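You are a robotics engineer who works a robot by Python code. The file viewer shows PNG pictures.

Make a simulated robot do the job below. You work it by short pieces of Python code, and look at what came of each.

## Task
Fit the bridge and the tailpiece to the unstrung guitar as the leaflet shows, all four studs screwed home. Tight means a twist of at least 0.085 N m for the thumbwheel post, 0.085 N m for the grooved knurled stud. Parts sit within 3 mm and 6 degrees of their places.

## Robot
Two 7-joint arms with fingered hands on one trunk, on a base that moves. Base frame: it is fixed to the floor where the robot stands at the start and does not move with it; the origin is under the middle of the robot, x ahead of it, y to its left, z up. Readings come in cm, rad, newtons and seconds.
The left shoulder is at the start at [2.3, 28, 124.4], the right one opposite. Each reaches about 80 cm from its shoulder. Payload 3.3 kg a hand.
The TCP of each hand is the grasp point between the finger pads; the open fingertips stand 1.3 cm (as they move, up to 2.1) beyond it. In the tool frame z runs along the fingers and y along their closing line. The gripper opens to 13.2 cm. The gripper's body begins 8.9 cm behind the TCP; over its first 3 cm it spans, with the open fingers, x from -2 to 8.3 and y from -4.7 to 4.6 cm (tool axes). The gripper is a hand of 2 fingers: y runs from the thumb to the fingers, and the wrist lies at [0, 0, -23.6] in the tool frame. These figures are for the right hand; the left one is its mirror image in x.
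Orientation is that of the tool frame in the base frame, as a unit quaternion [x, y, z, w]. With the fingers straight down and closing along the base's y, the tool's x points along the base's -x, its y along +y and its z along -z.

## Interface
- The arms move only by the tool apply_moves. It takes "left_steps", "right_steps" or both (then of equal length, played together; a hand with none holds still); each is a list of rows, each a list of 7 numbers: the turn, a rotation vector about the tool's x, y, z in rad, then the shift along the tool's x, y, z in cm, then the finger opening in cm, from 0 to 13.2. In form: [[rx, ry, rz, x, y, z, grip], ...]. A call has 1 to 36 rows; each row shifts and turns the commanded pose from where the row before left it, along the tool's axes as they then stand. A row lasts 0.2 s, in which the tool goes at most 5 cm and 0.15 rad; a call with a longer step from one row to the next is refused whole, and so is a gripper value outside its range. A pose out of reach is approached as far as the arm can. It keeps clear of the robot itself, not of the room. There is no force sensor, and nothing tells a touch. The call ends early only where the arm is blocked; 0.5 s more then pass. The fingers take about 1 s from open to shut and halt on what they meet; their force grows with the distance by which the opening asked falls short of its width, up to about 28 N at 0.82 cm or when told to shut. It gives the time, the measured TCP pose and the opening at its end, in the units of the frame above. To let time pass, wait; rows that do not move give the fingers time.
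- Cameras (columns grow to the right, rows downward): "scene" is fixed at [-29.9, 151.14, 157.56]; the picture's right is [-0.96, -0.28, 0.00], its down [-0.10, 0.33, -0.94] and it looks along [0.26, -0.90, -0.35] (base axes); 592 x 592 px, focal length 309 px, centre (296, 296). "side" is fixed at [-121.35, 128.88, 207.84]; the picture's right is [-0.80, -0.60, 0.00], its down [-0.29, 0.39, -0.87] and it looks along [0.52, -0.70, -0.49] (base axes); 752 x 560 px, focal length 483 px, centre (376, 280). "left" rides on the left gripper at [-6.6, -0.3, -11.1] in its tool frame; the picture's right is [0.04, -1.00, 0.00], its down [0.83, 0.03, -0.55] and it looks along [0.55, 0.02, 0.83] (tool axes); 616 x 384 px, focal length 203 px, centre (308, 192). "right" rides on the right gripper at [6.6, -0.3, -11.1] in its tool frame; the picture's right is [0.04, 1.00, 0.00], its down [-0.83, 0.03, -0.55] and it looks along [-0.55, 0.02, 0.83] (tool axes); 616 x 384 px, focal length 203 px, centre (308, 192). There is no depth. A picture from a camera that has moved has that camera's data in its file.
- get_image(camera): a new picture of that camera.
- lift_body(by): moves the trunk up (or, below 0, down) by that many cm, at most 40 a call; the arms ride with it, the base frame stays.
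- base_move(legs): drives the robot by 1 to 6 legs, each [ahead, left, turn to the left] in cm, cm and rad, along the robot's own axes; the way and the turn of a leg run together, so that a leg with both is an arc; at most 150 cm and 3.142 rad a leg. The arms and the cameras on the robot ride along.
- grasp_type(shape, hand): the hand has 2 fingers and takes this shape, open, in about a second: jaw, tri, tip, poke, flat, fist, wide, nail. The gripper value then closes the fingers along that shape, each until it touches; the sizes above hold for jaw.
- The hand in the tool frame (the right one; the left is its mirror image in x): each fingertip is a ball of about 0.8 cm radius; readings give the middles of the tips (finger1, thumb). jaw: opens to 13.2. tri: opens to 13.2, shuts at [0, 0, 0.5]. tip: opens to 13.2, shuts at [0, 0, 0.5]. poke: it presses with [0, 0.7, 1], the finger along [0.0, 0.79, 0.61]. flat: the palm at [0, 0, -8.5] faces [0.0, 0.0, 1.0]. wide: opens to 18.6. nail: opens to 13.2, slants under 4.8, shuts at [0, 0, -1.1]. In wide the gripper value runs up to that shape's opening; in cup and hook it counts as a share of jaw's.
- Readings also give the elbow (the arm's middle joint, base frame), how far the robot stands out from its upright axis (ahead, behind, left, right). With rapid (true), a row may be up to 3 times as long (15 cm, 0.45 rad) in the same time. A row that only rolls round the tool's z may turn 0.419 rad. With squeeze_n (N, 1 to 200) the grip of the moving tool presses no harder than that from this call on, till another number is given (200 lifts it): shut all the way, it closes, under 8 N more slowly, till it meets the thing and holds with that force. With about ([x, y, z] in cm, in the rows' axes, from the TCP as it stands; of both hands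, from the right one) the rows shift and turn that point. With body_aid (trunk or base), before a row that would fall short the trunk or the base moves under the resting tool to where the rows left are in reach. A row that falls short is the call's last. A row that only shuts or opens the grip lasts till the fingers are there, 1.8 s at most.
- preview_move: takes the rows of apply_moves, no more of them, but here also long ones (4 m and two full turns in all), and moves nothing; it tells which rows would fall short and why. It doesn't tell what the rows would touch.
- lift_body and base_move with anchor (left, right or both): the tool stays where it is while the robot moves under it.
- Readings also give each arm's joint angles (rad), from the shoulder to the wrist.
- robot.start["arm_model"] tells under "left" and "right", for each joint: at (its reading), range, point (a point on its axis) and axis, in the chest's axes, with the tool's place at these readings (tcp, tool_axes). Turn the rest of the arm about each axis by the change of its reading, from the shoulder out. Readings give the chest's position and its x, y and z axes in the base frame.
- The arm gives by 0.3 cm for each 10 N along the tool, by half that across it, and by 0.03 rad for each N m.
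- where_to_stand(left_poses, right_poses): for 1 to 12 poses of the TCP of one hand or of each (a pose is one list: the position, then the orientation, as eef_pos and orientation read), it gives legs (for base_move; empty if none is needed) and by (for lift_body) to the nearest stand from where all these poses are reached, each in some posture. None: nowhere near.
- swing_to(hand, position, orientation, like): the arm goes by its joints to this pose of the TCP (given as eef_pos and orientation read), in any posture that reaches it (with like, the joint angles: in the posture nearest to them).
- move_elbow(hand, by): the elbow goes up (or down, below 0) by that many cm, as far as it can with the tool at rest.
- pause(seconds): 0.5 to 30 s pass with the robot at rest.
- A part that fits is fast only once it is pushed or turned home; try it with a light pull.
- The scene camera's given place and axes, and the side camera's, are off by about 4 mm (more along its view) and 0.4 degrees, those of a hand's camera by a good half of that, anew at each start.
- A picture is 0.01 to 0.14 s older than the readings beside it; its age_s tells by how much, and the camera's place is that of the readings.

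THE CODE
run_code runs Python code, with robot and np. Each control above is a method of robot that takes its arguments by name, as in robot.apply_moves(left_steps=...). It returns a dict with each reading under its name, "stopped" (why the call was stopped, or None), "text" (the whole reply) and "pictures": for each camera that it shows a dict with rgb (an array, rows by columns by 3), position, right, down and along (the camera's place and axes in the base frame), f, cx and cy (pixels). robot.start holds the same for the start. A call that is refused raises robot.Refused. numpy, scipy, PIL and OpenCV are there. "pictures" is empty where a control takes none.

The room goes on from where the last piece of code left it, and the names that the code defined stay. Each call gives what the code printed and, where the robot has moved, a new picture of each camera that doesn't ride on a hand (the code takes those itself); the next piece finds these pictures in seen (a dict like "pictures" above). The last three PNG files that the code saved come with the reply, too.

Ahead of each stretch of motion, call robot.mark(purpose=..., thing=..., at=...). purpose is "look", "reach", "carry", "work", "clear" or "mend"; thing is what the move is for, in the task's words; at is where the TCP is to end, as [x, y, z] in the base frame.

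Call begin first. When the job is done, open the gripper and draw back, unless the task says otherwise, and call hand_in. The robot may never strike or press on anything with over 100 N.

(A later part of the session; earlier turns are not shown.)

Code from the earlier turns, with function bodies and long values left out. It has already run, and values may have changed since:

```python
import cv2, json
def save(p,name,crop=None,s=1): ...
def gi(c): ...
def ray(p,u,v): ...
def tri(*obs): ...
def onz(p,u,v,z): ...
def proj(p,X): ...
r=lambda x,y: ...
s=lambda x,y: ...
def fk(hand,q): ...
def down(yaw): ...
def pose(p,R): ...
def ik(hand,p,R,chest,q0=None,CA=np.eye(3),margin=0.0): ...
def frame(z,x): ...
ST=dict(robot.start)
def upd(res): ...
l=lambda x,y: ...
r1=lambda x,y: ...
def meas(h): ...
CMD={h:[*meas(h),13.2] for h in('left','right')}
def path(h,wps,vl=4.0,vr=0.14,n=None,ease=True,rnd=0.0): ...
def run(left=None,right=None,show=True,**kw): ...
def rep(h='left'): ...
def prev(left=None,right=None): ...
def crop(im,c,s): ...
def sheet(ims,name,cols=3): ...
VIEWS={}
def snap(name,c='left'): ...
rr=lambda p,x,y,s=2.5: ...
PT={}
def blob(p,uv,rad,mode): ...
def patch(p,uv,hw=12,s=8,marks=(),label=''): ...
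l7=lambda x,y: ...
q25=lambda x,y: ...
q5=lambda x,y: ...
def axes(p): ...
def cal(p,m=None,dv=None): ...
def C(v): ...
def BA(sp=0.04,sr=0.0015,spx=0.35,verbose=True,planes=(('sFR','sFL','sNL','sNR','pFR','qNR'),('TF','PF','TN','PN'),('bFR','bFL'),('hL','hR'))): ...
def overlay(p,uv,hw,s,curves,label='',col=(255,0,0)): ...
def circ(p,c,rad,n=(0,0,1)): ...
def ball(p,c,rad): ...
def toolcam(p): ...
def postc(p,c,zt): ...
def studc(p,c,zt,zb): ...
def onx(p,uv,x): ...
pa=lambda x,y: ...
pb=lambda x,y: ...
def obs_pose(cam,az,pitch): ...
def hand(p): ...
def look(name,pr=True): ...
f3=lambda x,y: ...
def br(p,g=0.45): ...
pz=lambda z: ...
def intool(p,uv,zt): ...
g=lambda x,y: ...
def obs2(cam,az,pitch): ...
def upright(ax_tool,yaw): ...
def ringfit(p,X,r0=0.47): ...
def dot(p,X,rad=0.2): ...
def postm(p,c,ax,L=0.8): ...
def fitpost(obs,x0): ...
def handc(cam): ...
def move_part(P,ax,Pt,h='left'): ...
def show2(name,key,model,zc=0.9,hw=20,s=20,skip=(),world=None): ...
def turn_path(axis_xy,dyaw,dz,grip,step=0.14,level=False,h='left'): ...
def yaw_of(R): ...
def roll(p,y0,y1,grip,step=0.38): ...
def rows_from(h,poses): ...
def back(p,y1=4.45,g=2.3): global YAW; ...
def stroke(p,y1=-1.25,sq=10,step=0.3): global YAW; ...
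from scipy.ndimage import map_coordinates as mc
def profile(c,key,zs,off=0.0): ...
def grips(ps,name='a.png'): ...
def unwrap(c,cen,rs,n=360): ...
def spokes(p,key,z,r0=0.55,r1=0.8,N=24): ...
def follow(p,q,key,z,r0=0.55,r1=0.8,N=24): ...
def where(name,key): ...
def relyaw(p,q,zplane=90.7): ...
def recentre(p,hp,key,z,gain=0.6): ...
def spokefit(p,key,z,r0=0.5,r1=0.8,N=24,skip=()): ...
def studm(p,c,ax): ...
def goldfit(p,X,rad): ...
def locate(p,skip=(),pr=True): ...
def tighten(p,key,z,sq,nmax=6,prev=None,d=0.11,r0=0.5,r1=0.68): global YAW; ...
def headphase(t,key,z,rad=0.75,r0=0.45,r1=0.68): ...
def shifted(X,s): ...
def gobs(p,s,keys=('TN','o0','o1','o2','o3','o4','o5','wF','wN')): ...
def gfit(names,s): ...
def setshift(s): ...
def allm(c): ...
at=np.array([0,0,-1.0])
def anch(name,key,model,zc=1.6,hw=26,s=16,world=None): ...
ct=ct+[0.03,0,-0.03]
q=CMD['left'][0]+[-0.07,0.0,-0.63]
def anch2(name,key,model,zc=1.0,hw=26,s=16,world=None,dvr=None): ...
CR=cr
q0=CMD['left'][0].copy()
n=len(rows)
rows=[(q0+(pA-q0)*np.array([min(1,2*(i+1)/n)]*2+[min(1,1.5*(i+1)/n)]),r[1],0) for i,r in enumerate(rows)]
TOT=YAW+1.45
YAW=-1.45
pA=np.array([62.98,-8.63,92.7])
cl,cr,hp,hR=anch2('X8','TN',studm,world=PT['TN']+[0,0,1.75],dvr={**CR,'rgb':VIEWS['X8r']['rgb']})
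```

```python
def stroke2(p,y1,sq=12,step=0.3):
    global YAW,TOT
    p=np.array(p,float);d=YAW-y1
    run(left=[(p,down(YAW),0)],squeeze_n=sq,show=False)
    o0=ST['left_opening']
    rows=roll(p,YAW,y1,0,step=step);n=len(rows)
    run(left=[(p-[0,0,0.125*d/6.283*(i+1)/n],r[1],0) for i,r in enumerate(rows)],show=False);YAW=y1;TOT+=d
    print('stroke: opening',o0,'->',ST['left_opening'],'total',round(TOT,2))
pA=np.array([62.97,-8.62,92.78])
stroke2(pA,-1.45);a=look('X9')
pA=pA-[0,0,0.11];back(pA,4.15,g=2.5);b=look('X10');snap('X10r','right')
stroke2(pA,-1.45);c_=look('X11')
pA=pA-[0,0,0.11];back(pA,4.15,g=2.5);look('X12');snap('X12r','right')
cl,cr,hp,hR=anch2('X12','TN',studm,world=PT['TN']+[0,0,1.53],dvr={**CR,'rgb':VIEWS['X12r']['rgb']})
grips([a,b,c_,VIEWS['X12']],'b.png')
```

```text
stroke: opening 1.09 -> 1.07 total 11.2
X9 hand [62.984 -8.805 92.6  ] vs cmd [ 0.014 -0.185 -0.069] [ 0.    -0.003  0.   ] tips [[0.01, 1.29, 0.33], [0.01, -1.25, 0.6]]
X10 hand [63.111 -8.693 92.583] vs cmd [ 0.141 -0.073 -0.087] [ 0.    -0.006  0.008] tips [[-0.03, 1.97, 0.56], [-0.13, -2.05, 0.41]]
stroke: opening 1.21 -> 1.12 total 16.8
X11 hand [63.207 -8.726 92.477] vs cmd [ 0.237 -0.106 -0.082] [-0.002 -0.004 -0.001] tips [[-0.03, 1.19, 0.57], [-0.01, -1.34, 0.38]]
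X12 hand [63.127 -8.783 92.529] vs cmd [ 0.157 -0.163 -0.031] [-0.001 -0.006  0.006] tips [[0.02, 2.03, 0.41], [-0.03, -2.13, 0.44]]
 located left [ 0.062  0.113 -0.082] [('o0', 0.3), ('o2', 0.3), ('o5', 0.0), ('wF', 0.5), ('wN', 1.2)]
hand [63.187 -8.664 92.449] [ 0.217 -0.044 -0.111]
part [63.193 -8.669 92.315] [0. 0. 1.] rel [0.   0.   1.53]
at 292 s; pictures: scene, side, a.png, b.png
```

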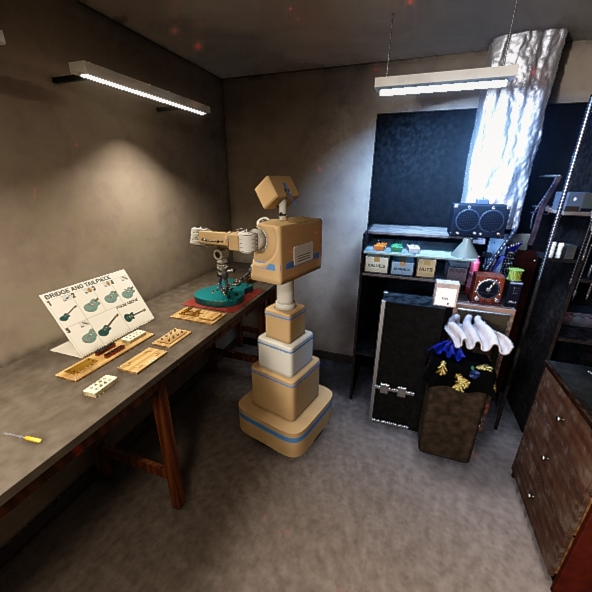

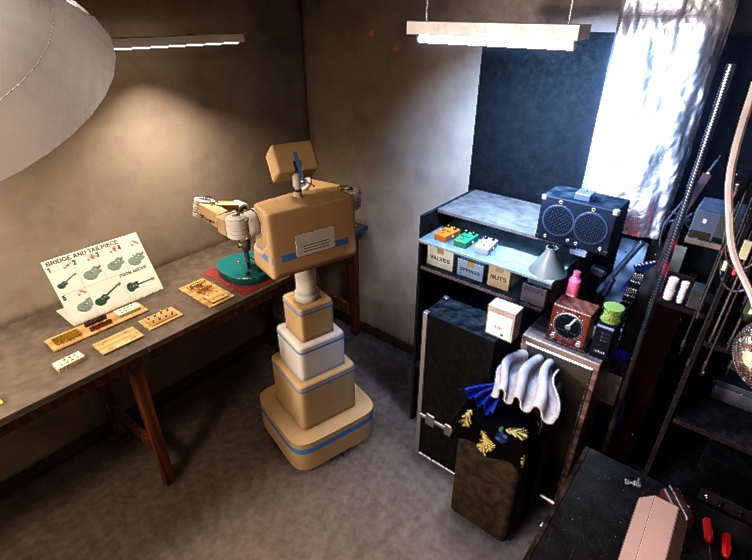

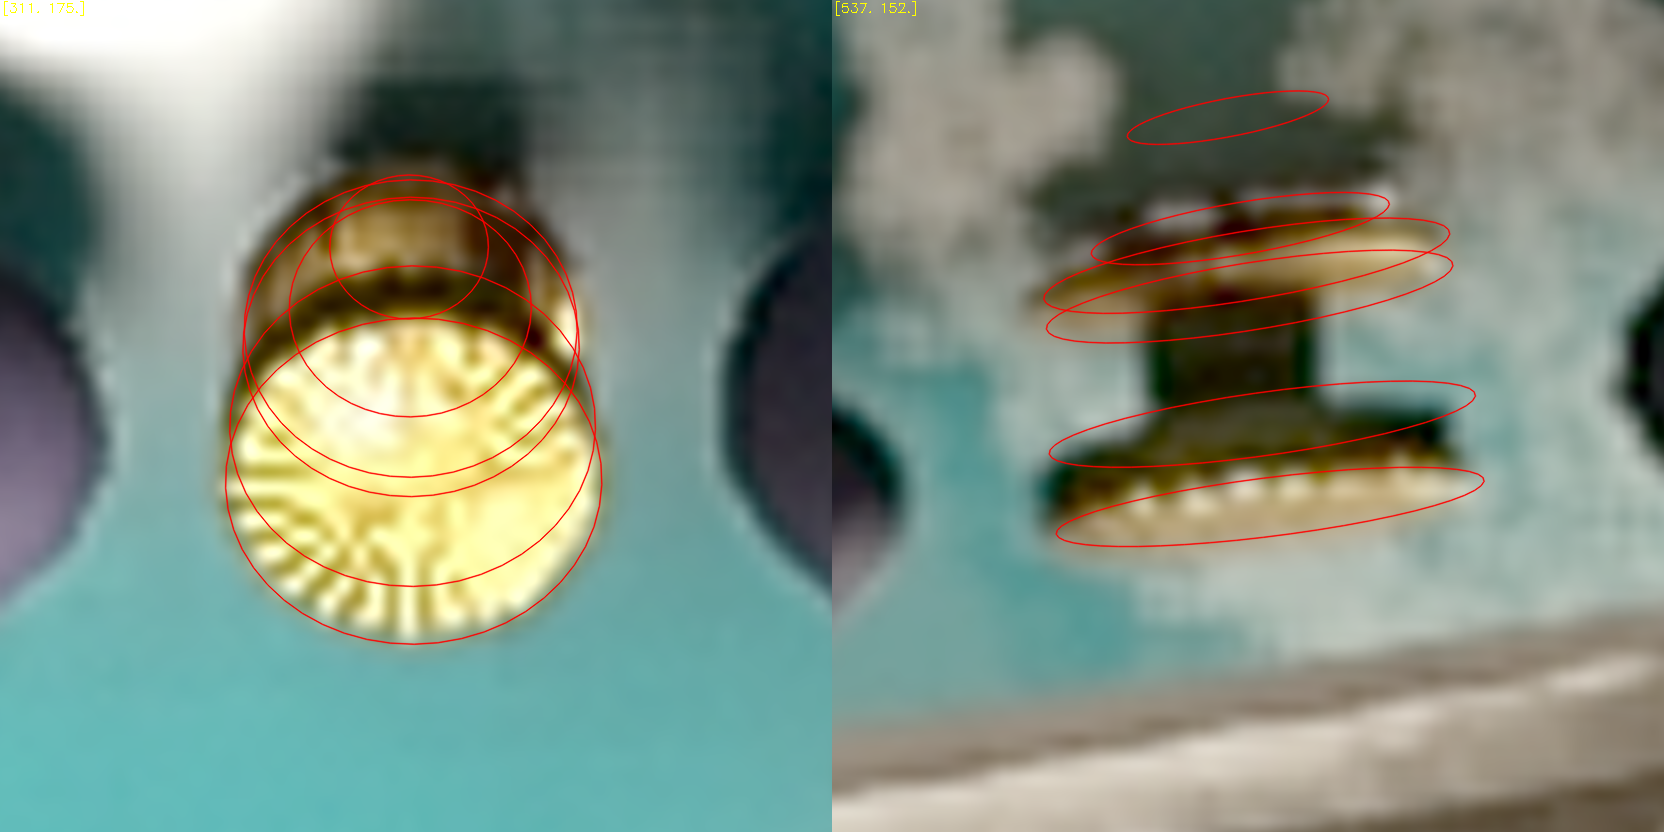

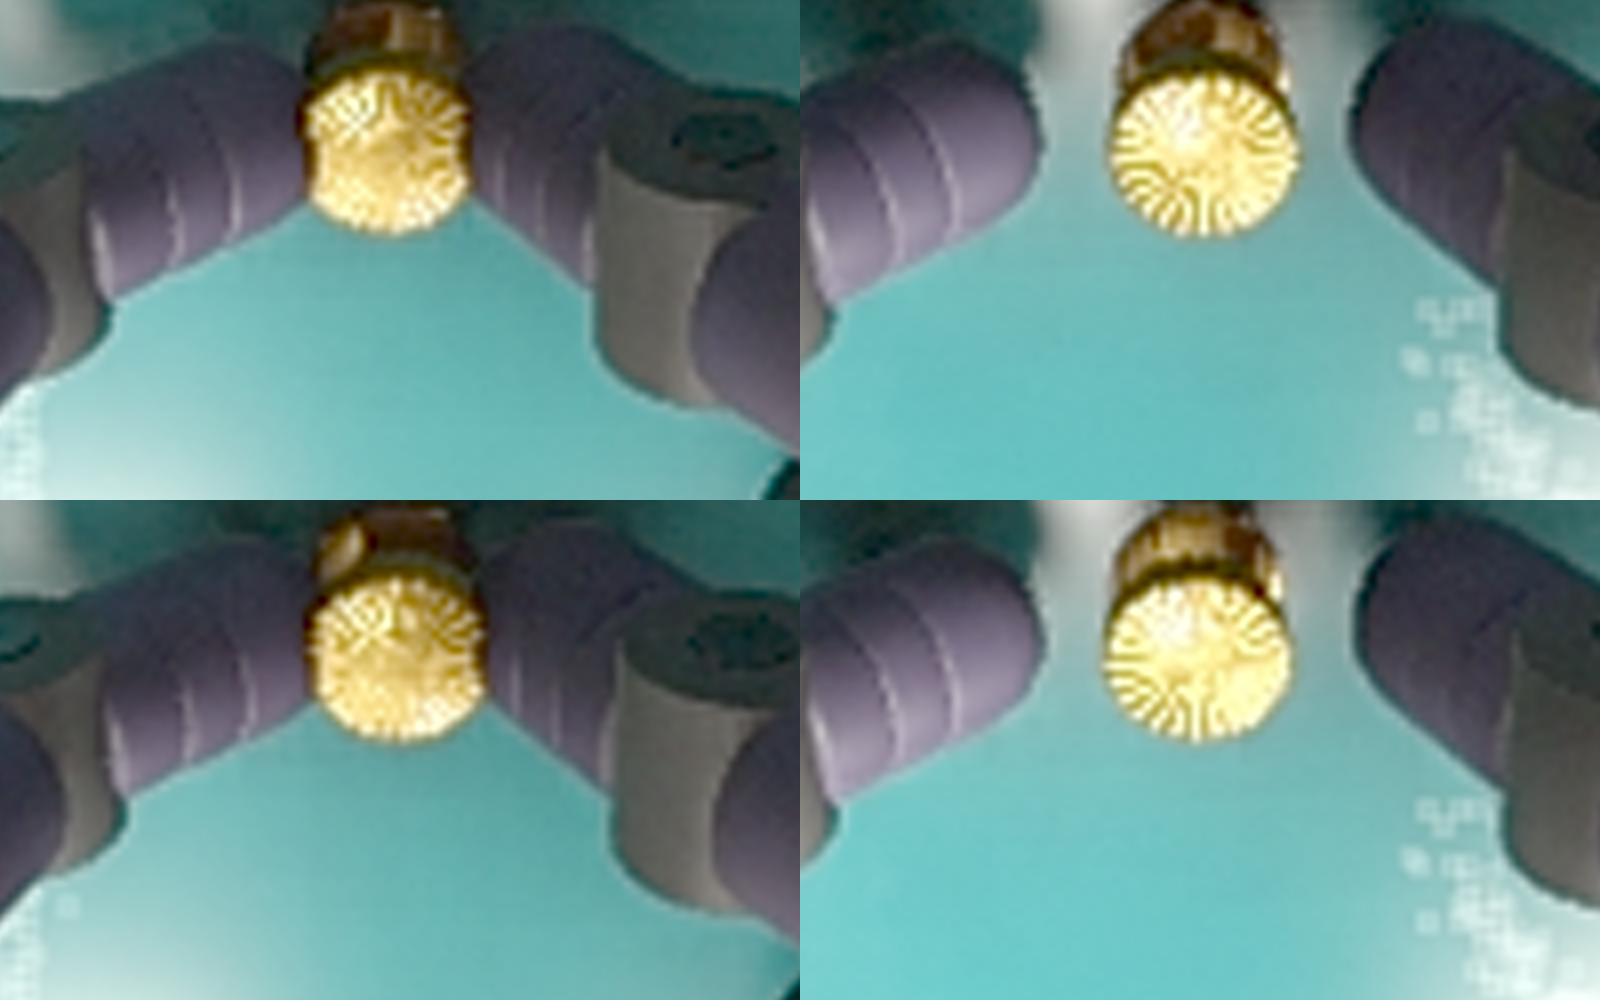

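```python
def gr(n): return np.log(VIEWS[n]['rgb'].astype(np.float32)+10)
def shift_est(a,b,box,ch=None,rng=4.5,dx=True):
    x0,y0,x1,y1=box;yy,xx=np.mgrid[y0:y1,x0:x1].astype(np.float32)
    A=a[y0:y1,x0:x1];A=A-A.mean((0,1));best=(9,0,0)
    def cost(u,v):
        B=cv2.remap(b,xx+np.float32(u),yy+np.float32(v),cv2.INTER_CUBIC);B=B-B.mean((0,1));return 1-(A*B).sum()/np.sqrt((A*A).sum()*(B*B).sum())
    for v in np.arange(-rng,rng,0.25):
        for u in np.arange(-1,1.01,0.25):
            c=cost(u,v)
            if c<best[0]: best=(c,u,v)
    from scipy.optimize import minimize
    r=minimize(lambda x:cost(*x),best[1:],method='Nelder-Mead',options=dict(initial_simplex=np.array(best[1:])+np.array([[0,0],[.2,0],[0,.2]])))
    return r.x.round(2),round(float(r.fun),3)
u=proj(CR,PT['TN']+[0,0,1.7]);print(u,proj(CR,PT['TN']+[0,0,2.7])-u)
ref=gr('X8r')
for n in('X6r','X10r','X12r'):
    print(n,'pickup',shift_est(ref,gr(n),(405,128,460,150),rng=1),'head',shift_est(ref,gr(n),(531,157,546,164)))
sheet([patch(br(VIEWS[n],0.6),np.array([537,152]),22,12,label=n)[::-1,::-1] for n in('X6r','X8r','X10r','X12r')],'a.png',4)
```

```text
[538.139 159.749] [ 1.095 11.605]
X6r pickup (array([ 0.03, -0.04]), 0.004) head (array([-1.13,  1.54]), 0.078)
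X10r pickup (array([ 0.04, -0.04]), 0.002) head (array([ 0.36, -1.35]), 0.052)
X12r pickup (array([0.09, 0.01]), 0.002) head (array([ 0.5 , -2.53]), 0.07)
at 292 s; pictures: none, as the robot has not moved
```

```python
pA=np.array([62.98,-8.62,92.68])
run(left=[(pA,down(YAW),2.5)],show=False)
stroke2(pA,-1.45);a=look('X13')
pA=pA-[0,0,0.10];back(pA,4.15,g=2.5);look('X14');snap('X14r','right')
cl,cr,hp,hR=anch2('X14','TN',studm,world=PT['TN']+[0,0,1.44],dvr={**CR,'rgb':VIEWS['X14r']['rgb']})
grips([a,VIEWS['X14']],'b.png')
print('head',shift_est(gr('X12r'),gr('X14r'),(531,154,546,161)))
```

```text
stroke: opening 1.28 -> 1.25 total 22.4
X13 hand [63.052 -8.761 92.322] vs cmd [ 0.072 -0.141 -0.246] [-0.001 -0.001  0.001] tips [[0.04, 1.17, 0.55], [-0.02, -1.37, 0.48]]
X14 hand [63.005 -8.624 92.351] vs cmd [ 0.025 -0.004 -0.229] [ 0.002 -0.005  0.002] tips [[0.04, 2.02, 0.49], [-0.04, -2.1, 0.4]]
 located left [ 0.248 -0.011  0.   ] [('o0', 0.4), ('o2', 0.2), ('o5', 0.1), ('wF', 0.5), ('wN', 0.7)]
hand [63.25  -8.632 92.352] [ 0.27  -0.012 -0.228]
part [63.193 -8.669 92.225] [0. 0. 1.] rel [0.   0.   1.44]
head (array([-0.09, -1.18]), 0.033)
at 303 s; pictures: scene, side, a.png, b.png
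```

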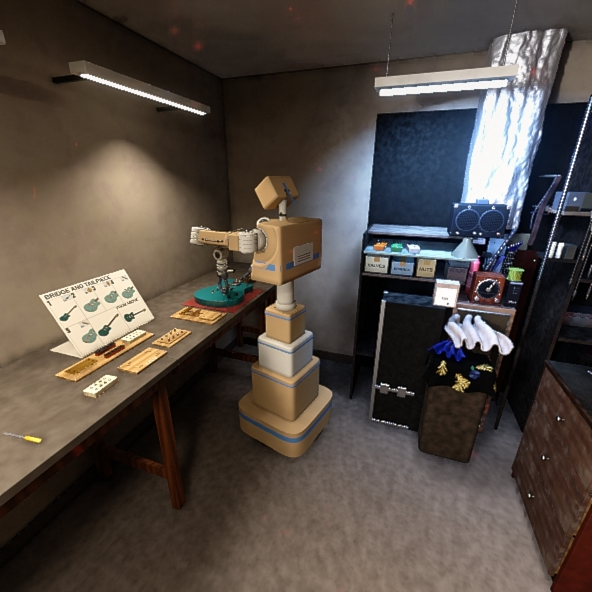

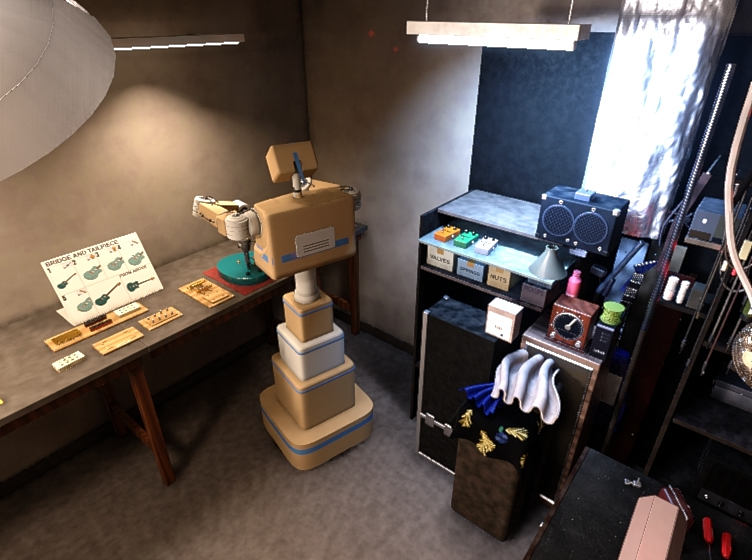

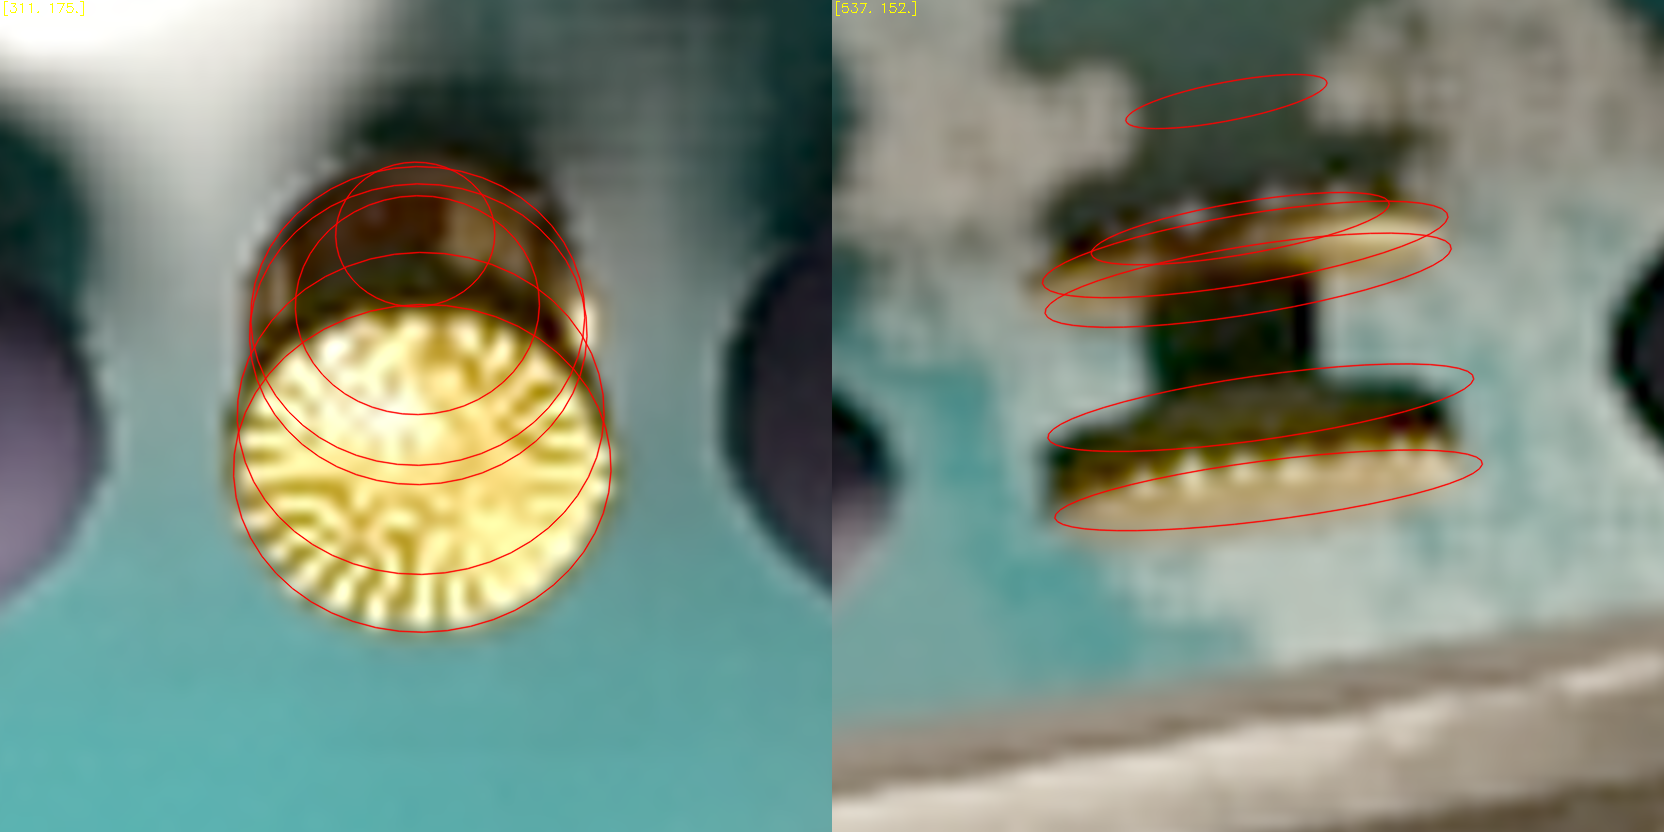

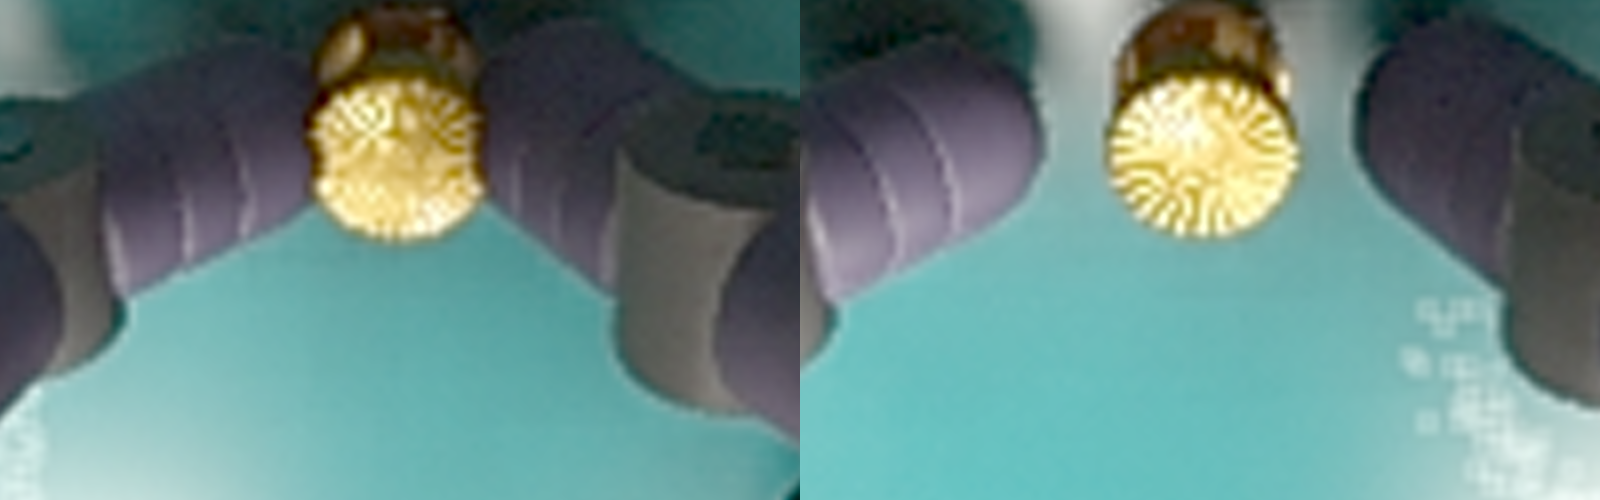

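```python
pA=CMD['left'][0]+[-0.04,-0.03,0.19]
run(left=[(pA,down(YAW),2.1)],show=False)
stroke2(pA,1.35,sq=12,step=0.3)
a=where('Y0','TN');snap('Y0r','right');print(PT['TN'])
def rp(n): return patch(br(VIEWS[n],0.6),np.array([537,152]),20,12,label=n)[::-1,::-1]
def lp(n): return patch(br(VIEWS[n],0.9),np.array([311,176]),20,12,label=n)
sheet([lp('Y0'),rp('Y0r'),rp('X14r')],'a.png',3)
```

```text
stroke: opening 1.52 -> 1.46 total 25.2
Y0 hand [63.139 -8.782 92.472] vs cmd [ 0.199 -0.132 -0.243] [-0.002  0.002  0.003] tips [[0.01, 1.26, 0.39], [0.0, -1.43, 0.42]] open 1.46
[63.193 -8.669 90.785]
at 306 s; pictures: scene, side, a.png
```

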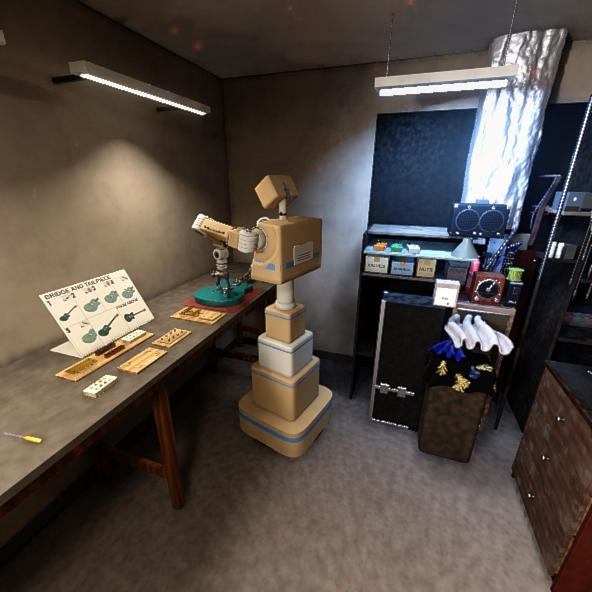

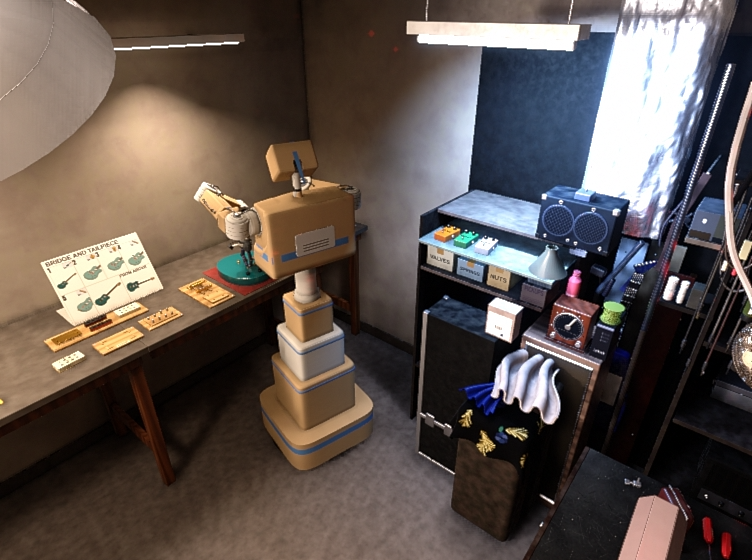

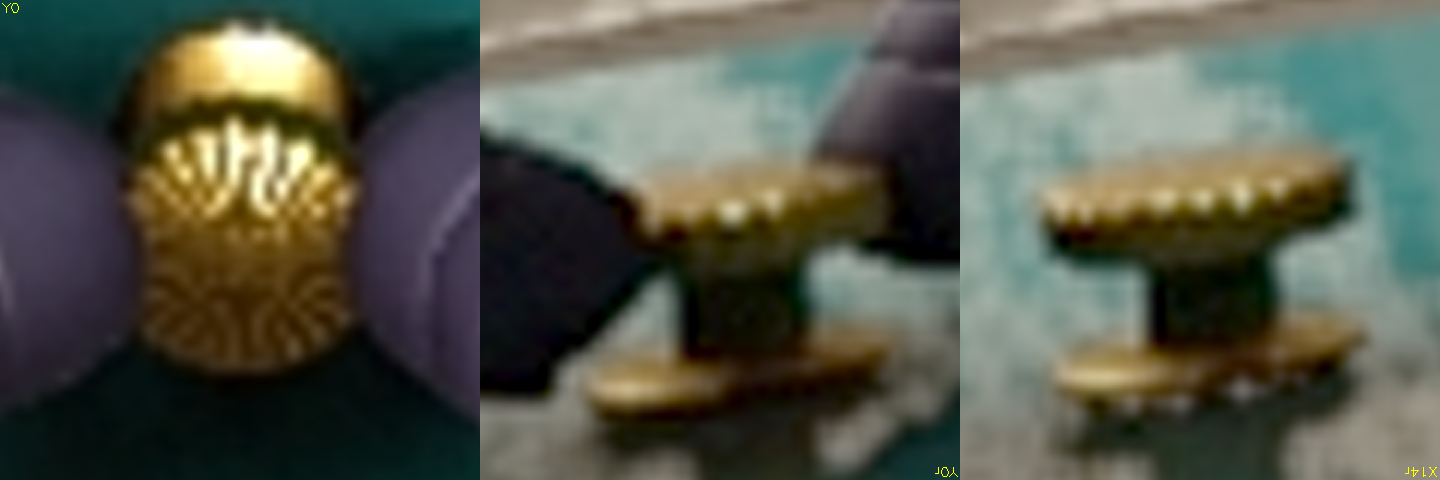

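```python
for n in('X12r','X14r','Y0r'):
    print(n,VIEWS[n]['position'],'pickup',shift_est(gr('X8r'),gr(n),(405,128,460,150),rng=1.5),'wheelN',shift_est(gr('X8r'),gr(n),(468,136,500,150),rng=1.5),'neck',shift_est(gr('X8r'),gr(n),(120,115,280,160),rng=1.5),'leaflet',shift_est(gr('X8r'),gr(n),(570,180,612,260),rng=1.5))
print('flange',shift_est(gr('X14r'),gr('Y0r'),(522,136,550,146),rng=2))
sheet([patch(br(VIEWS[n],0.6),np.array([500,152]),60,6,label=n)[::-1,::-1] for n in('X14r','Y0r')],'a.png',2)
print(ST['text'] if 'text' in ST else '')
```

```text
X12r [ 46.89 -28.29  97.63] pickup (array([0.09, 0.01]), 0.002) wheelN (array([0.03, 0.01]), 0.035) neck (array([ 0.11, -0.  ]), 0.004) leaflet (array([ 0.58, -1.13]), 0.079)
X14r [ 46.89 -28.3   97.64] pickup (array([0.21, 0.04]), 0.006) wheelN (array([0.19, 0.05]), 0.1) neck (array([ 0.33, -0.06]), 0.008) leaflet (array([-1.79, -1.26]), 0.158)
Y0r [ 46.88 -28.23  97.65] pickup (array([-0.36, -0.16]), 0.015) wheelN (array([-0.57, -0.17]), 0.105) neck (array([-0.3, -0.1]), 0.008) leaflet (array([-10.5 , -11.61]), 0.221)
flange (array([-0.93, -0.75]), 0.17)
time: 0.0
left_eef_pos: [35.87, 19.89, 114.66]
left_orientation: [0.0, 1.0, 0.0, -0.002]
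left_opening: 13.19
left_shape: jaw
left_fingertips: [[0.05, 7.42, 0.45], [0.03, -7.55, 0.43]]
left_joint angles: [2.377, 0.4, -1.868, 1.789, -1.461, 0.709, -1.822]
left_elbow: [22.53, 36.81, 143.59]
right_eef_pos: [39.76, -9.8, 110.59]
right_orientation: [0.0, 1.0, 0.0, 0.0]
right_opening: 13.18
right_shape: jaw
right_fingertips: [[0.01, 7.39, 0.52], [-0.09, -7.33, 0.48]]
right_joint angles: [2.187, 0.059, -1.826, 1.419, -1.461, 0.621, 1.316]
right_elbow: [26.85, -27.23, 140.15]
trunk travel left (down, up): [-52.5, 23.6]
robot x, y, heading: [0.31, -0.08, -0.004]
stands out: [45.0, 28.0, 43.2, 34.0]
chest position: [0.77, 0.24, 124.27]
chest axes: [[0.9998, 0.0, -0.0184], [0.0, 1.0, -0.0006], [0.0184, 0.0006, 0.9998]]
at 306 s; pictures: a.png
```

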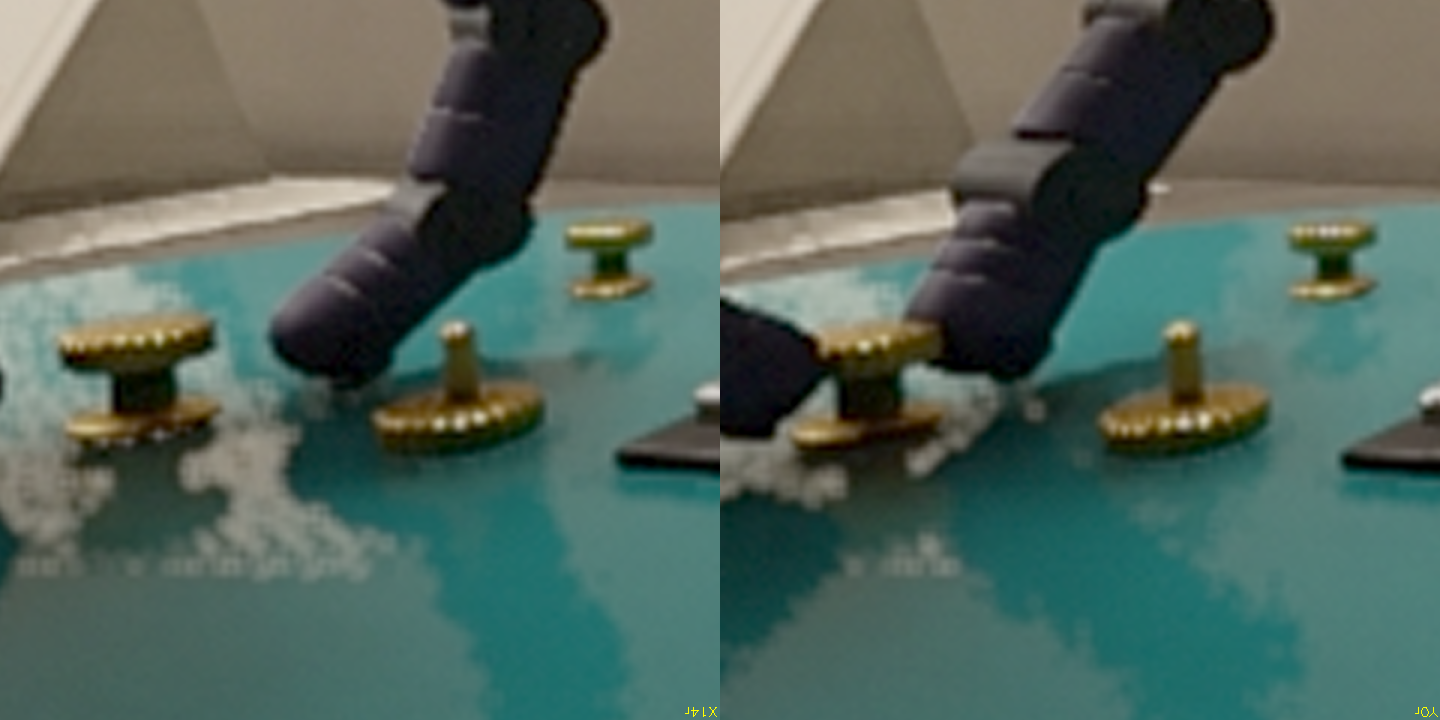

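```python
pA=CMD['left'][0]+[0.04,0.09,0.0]
run(left=[(pA,down(YAW),0)],squeeze_n=22,show=False)
def knurl(n):
    p=VIEWS[n];sh,_=shift_est(gr('X8r'),gr(n),(405,128,460,150),rng=1.0)
    X=PT['TN']+[0,0,1.33];az=np.arctan2(*(np.array(CR['position'])-X)[1::-1])
    th=az+np.linspace(-0.75,0.75,61)
    U=[]
    for dz in(-0.06,0,0.06):
        uv=np.array([proj(CR,X+[0.72*np.cos(t),0.72*np.sin(t),dz]) for t in th])+sh+[-0.6,0.3]
        U.append(mc(np.log(p['rgb'][...,:2].astype(float).mean(2)+5),[uv[:,1]-0.5,uv[:,0]-0.5],order=3))
    from scipy.ndimage import gaussian_filter1d as gf
    U=np.mean(U,0);U=U-gf(U,5);z=(U*np.hanning(61)*np.exp(-24j*(th-az))).sum()
    return round(float(-np.angle(z)/24),3),round(abs(z),2)
out=[where('Y1','TN')];snap('Y1r','right');print('knurl',knurl('Y0r'),knurl('Y1r'))
for i in (2,3):
    run(left=[(pA,down(YAW-0.13),0)],show=False);YAW-=0.13;TOT+=0.13
    out.append(where('Y%d'%i,'TN'));snap('Y%dr'%i,'right')
    a,_=spokes(out[-2][0],'TN',1.35,0.5,0.68);b,_=spokes(out[-1][0],'TN',1.35,0.5,0.68);x=(b*np.conj(a)).sum()
    print('   part turned %.3f coherence %.2f'%(-np.angle(x)/24,abs(x)/(abs(a)*abs(b)).sum()),'knurl',knurl('Y%dr'%i))
sheet([lp('Y%d'%i) for i in range(4)]+[rp('Y%dr'%i) for i in range(4)],'a.png',4)
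```

```text
Y1 hand [63.146 -8.793 92.421] vs cmd [ 0.166 -0.233 -0.294] [-0.003  0.001  0.007] tips [[0.01, 1.26, 0.39], [-0.01, -1.33, 0.32]] open 1.46
knurl (0.064, np.float64(4.98)) (0.033, np.float64(4.41))
Y2 hand [63.162 -8.745 92.582] vs cmd [ 0.182 -0.185 -0.133] [-0.002 -0.001  0.008] tips [[0.01, 1.26, 0.39], [-0.01, -1.33, 0.32]] open 1.42
   part turned -0.113 coherence 0.85 knurl (-0.045, np.float64(3.03))
Y3 hand [63.197 -8.676 92.469] vs cmd [ 0.217 -0.116 -0.246] [-0.001  0.     0.003] tips [[0.01, 1.26, 0.39], [-0.01, -1.33, 0.32]] open 1.42
   part turned -0.068 coherence 0.70 knurl (-0.11, np.float64(4.26))
at 308 s; pictures: scene, side, a.png
```

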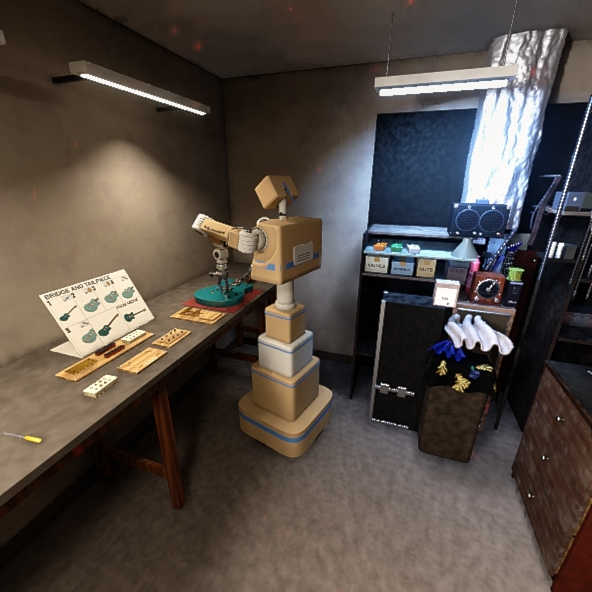

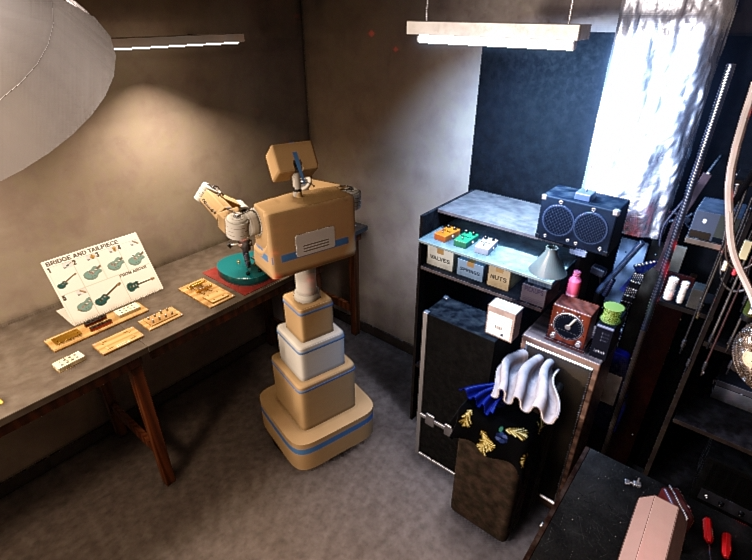

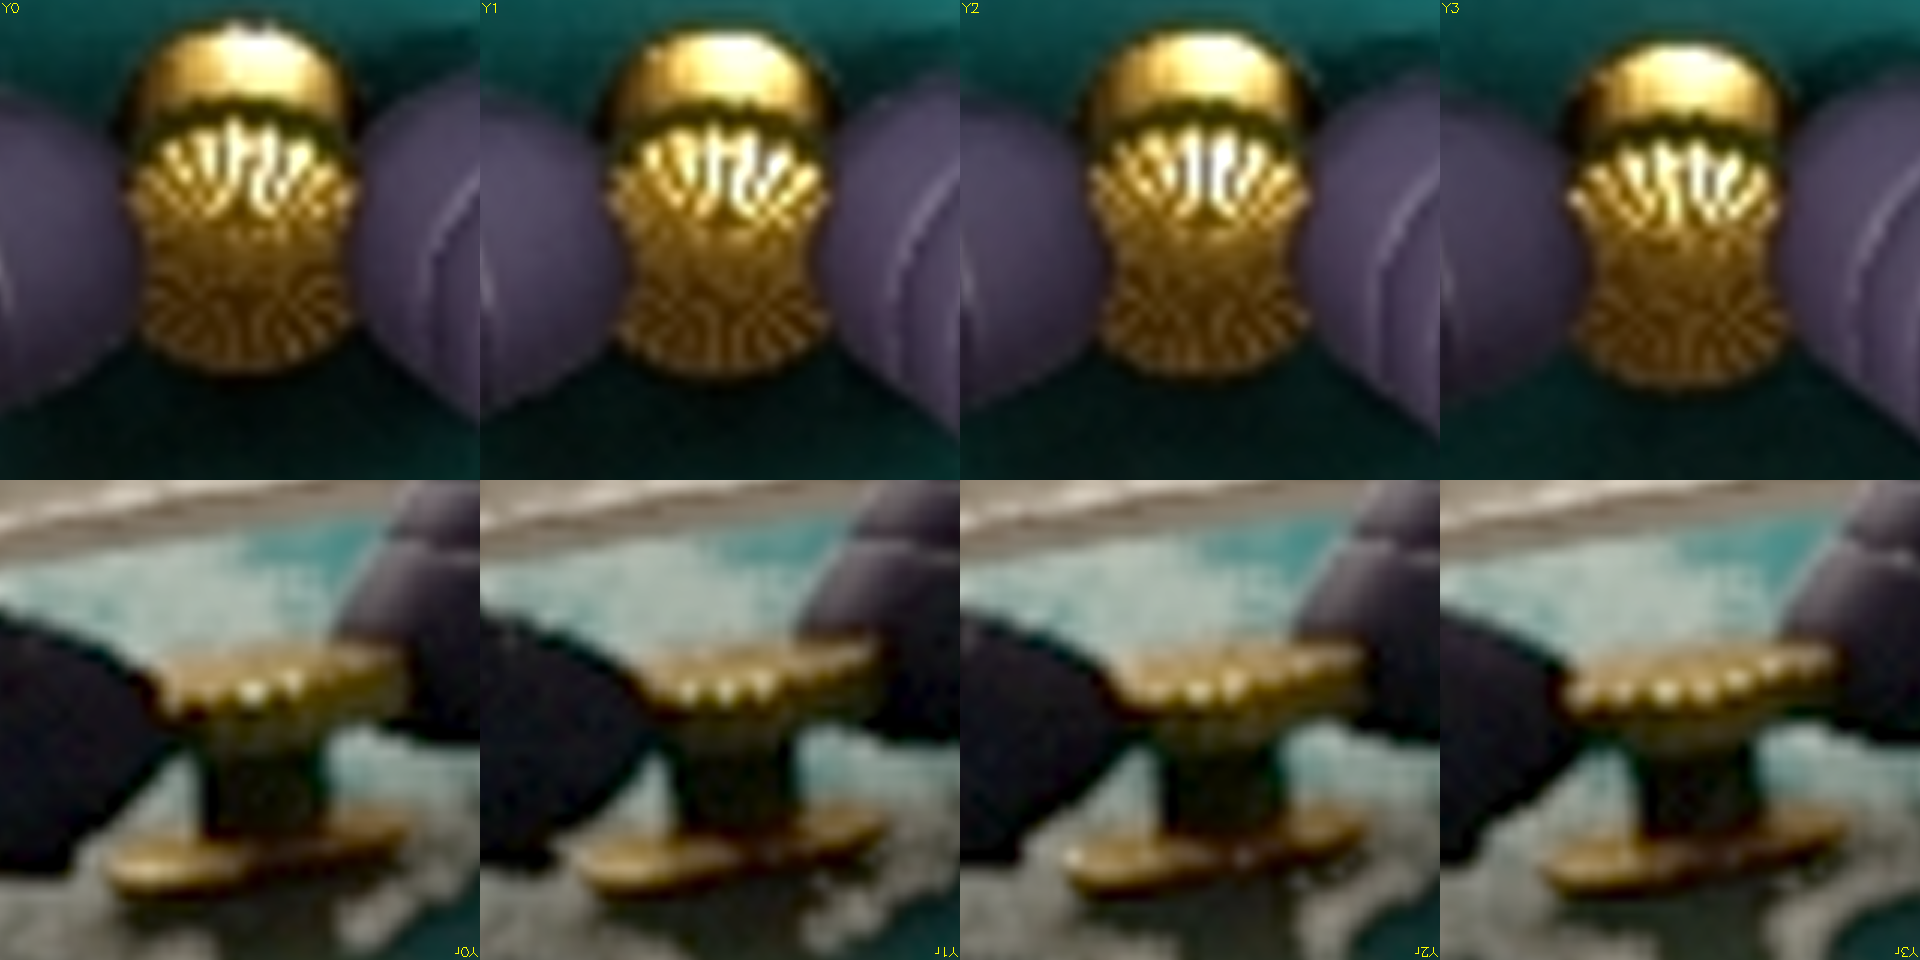

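```python
kp=knurl('Y3r')[0];names=['Y3']
for i in (4,5,6):
    run(left=[(pA,down(YAW-0.13),0)],show=False);YAW-=0.13;TOT+=0.13
    out.append(where('Y%d'%i,'TN'));snap('Y%dr'%i,'right');names.append('Y%d'%i)
    k=knurl('Y%dr'%i);d=(k[0]-kp+0.19)%(2*np.pi/24)-0.19;kp=k[0]
    uv,sc=goldfit(toolcam(VIEWS['Y%d'%i]),np.array([0,0,0.33]),0.75)
    print('   knurl',k,'turned %.3f'%d,'head px',uv,sc)
    if abs(d)<0.025 or abs(uv[1]-177.5)>2.2: break
sheet([lp(n) for n in names]+[rp(n+'r') for n in names],'a.png',len(names))
```

```text
Y4 hand [63.238 -8.581 92.455] vs cmd [ 0.258 -0.021 -0.259] [-0.002  0.001  0.007] tips [[0.0, 1.14, 0.44], [-0.01, -1.33, 0.32]] open 1.39
   knurl (-0.113, np.float64(4.75)) turned -0.003 head px [310.913 180.105] 0.15763657
at 309 s; pictures: scene, side, a.png
```

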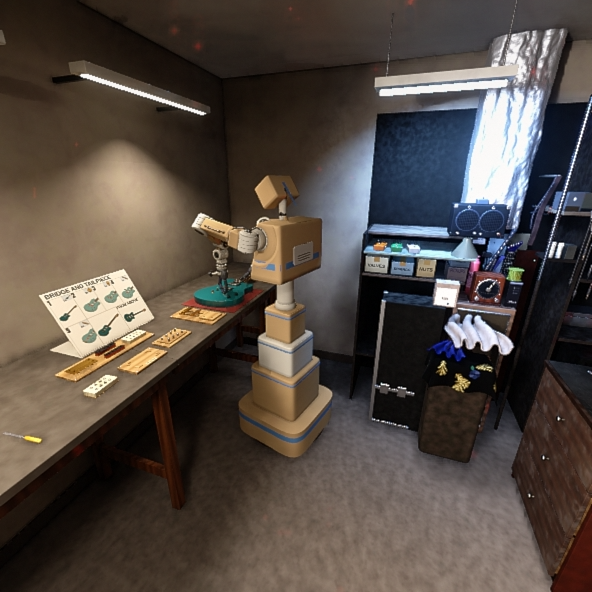

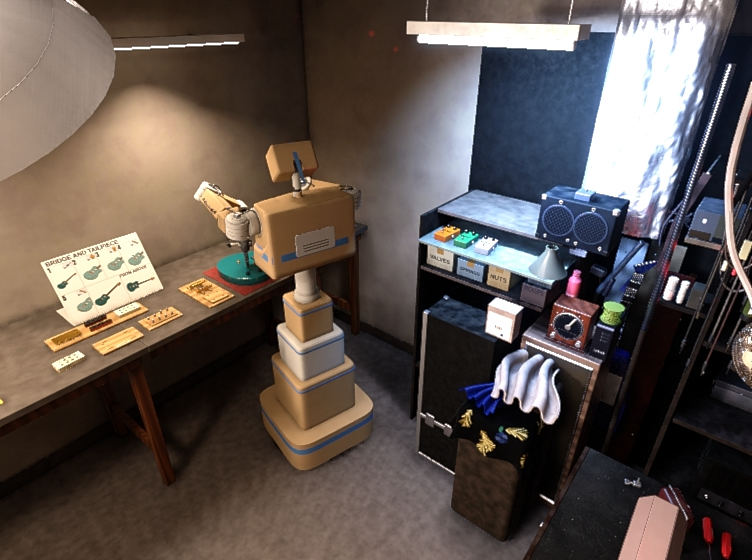

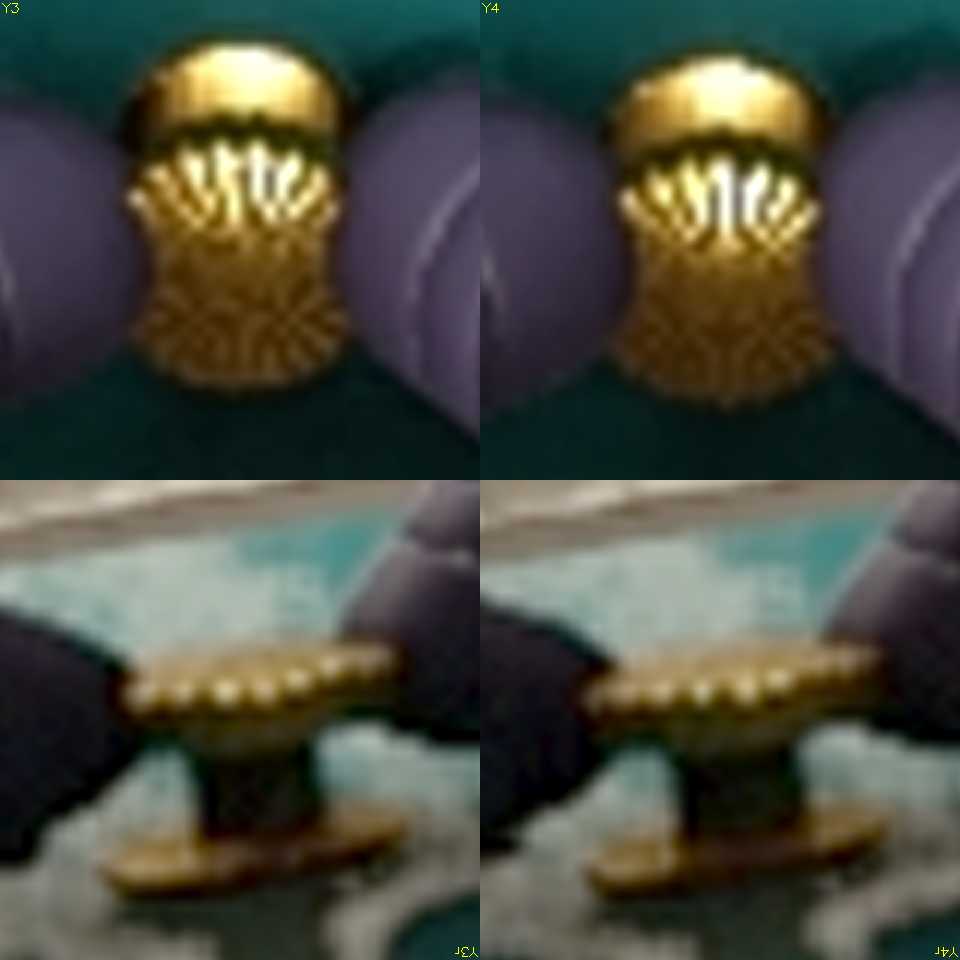

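```python
pA=pA-0.12*np.array([np.cos(YAW),np.sin(YAW),0])
run(left=[(pA,down(YAW),0)],squeeze_n=200,show=False)
run(left=[(pA,down(YAW-0.13),0)],show=False);YAW-=0.13
where('Y5','TN');snap('Y5r','right');print(knurl('Y4r'),knurl('Y5r'))
sheet([lp(n) for n in('Y4','Y5')]+[rp(n+'r') for n in('Y4','Y5')],'a.png',2)
save(br(VIEWS['L3'],0.8),'b.png',s=2.5)
```

```text
Y5 hand [63.185 -8.645 92.477] vs cmd [ 0.274  0.013 -0.237] [ 0.    -0.001  0.008] tips [[-0.1, 1.21, 0.41], [-0.01, -1.33, 0.32]] open 1.39
(-0.113, np.float64(4.75)) (0.128, np.float64(5.12))
at 310 s; pictures: scene, side, a.png, b.png
```

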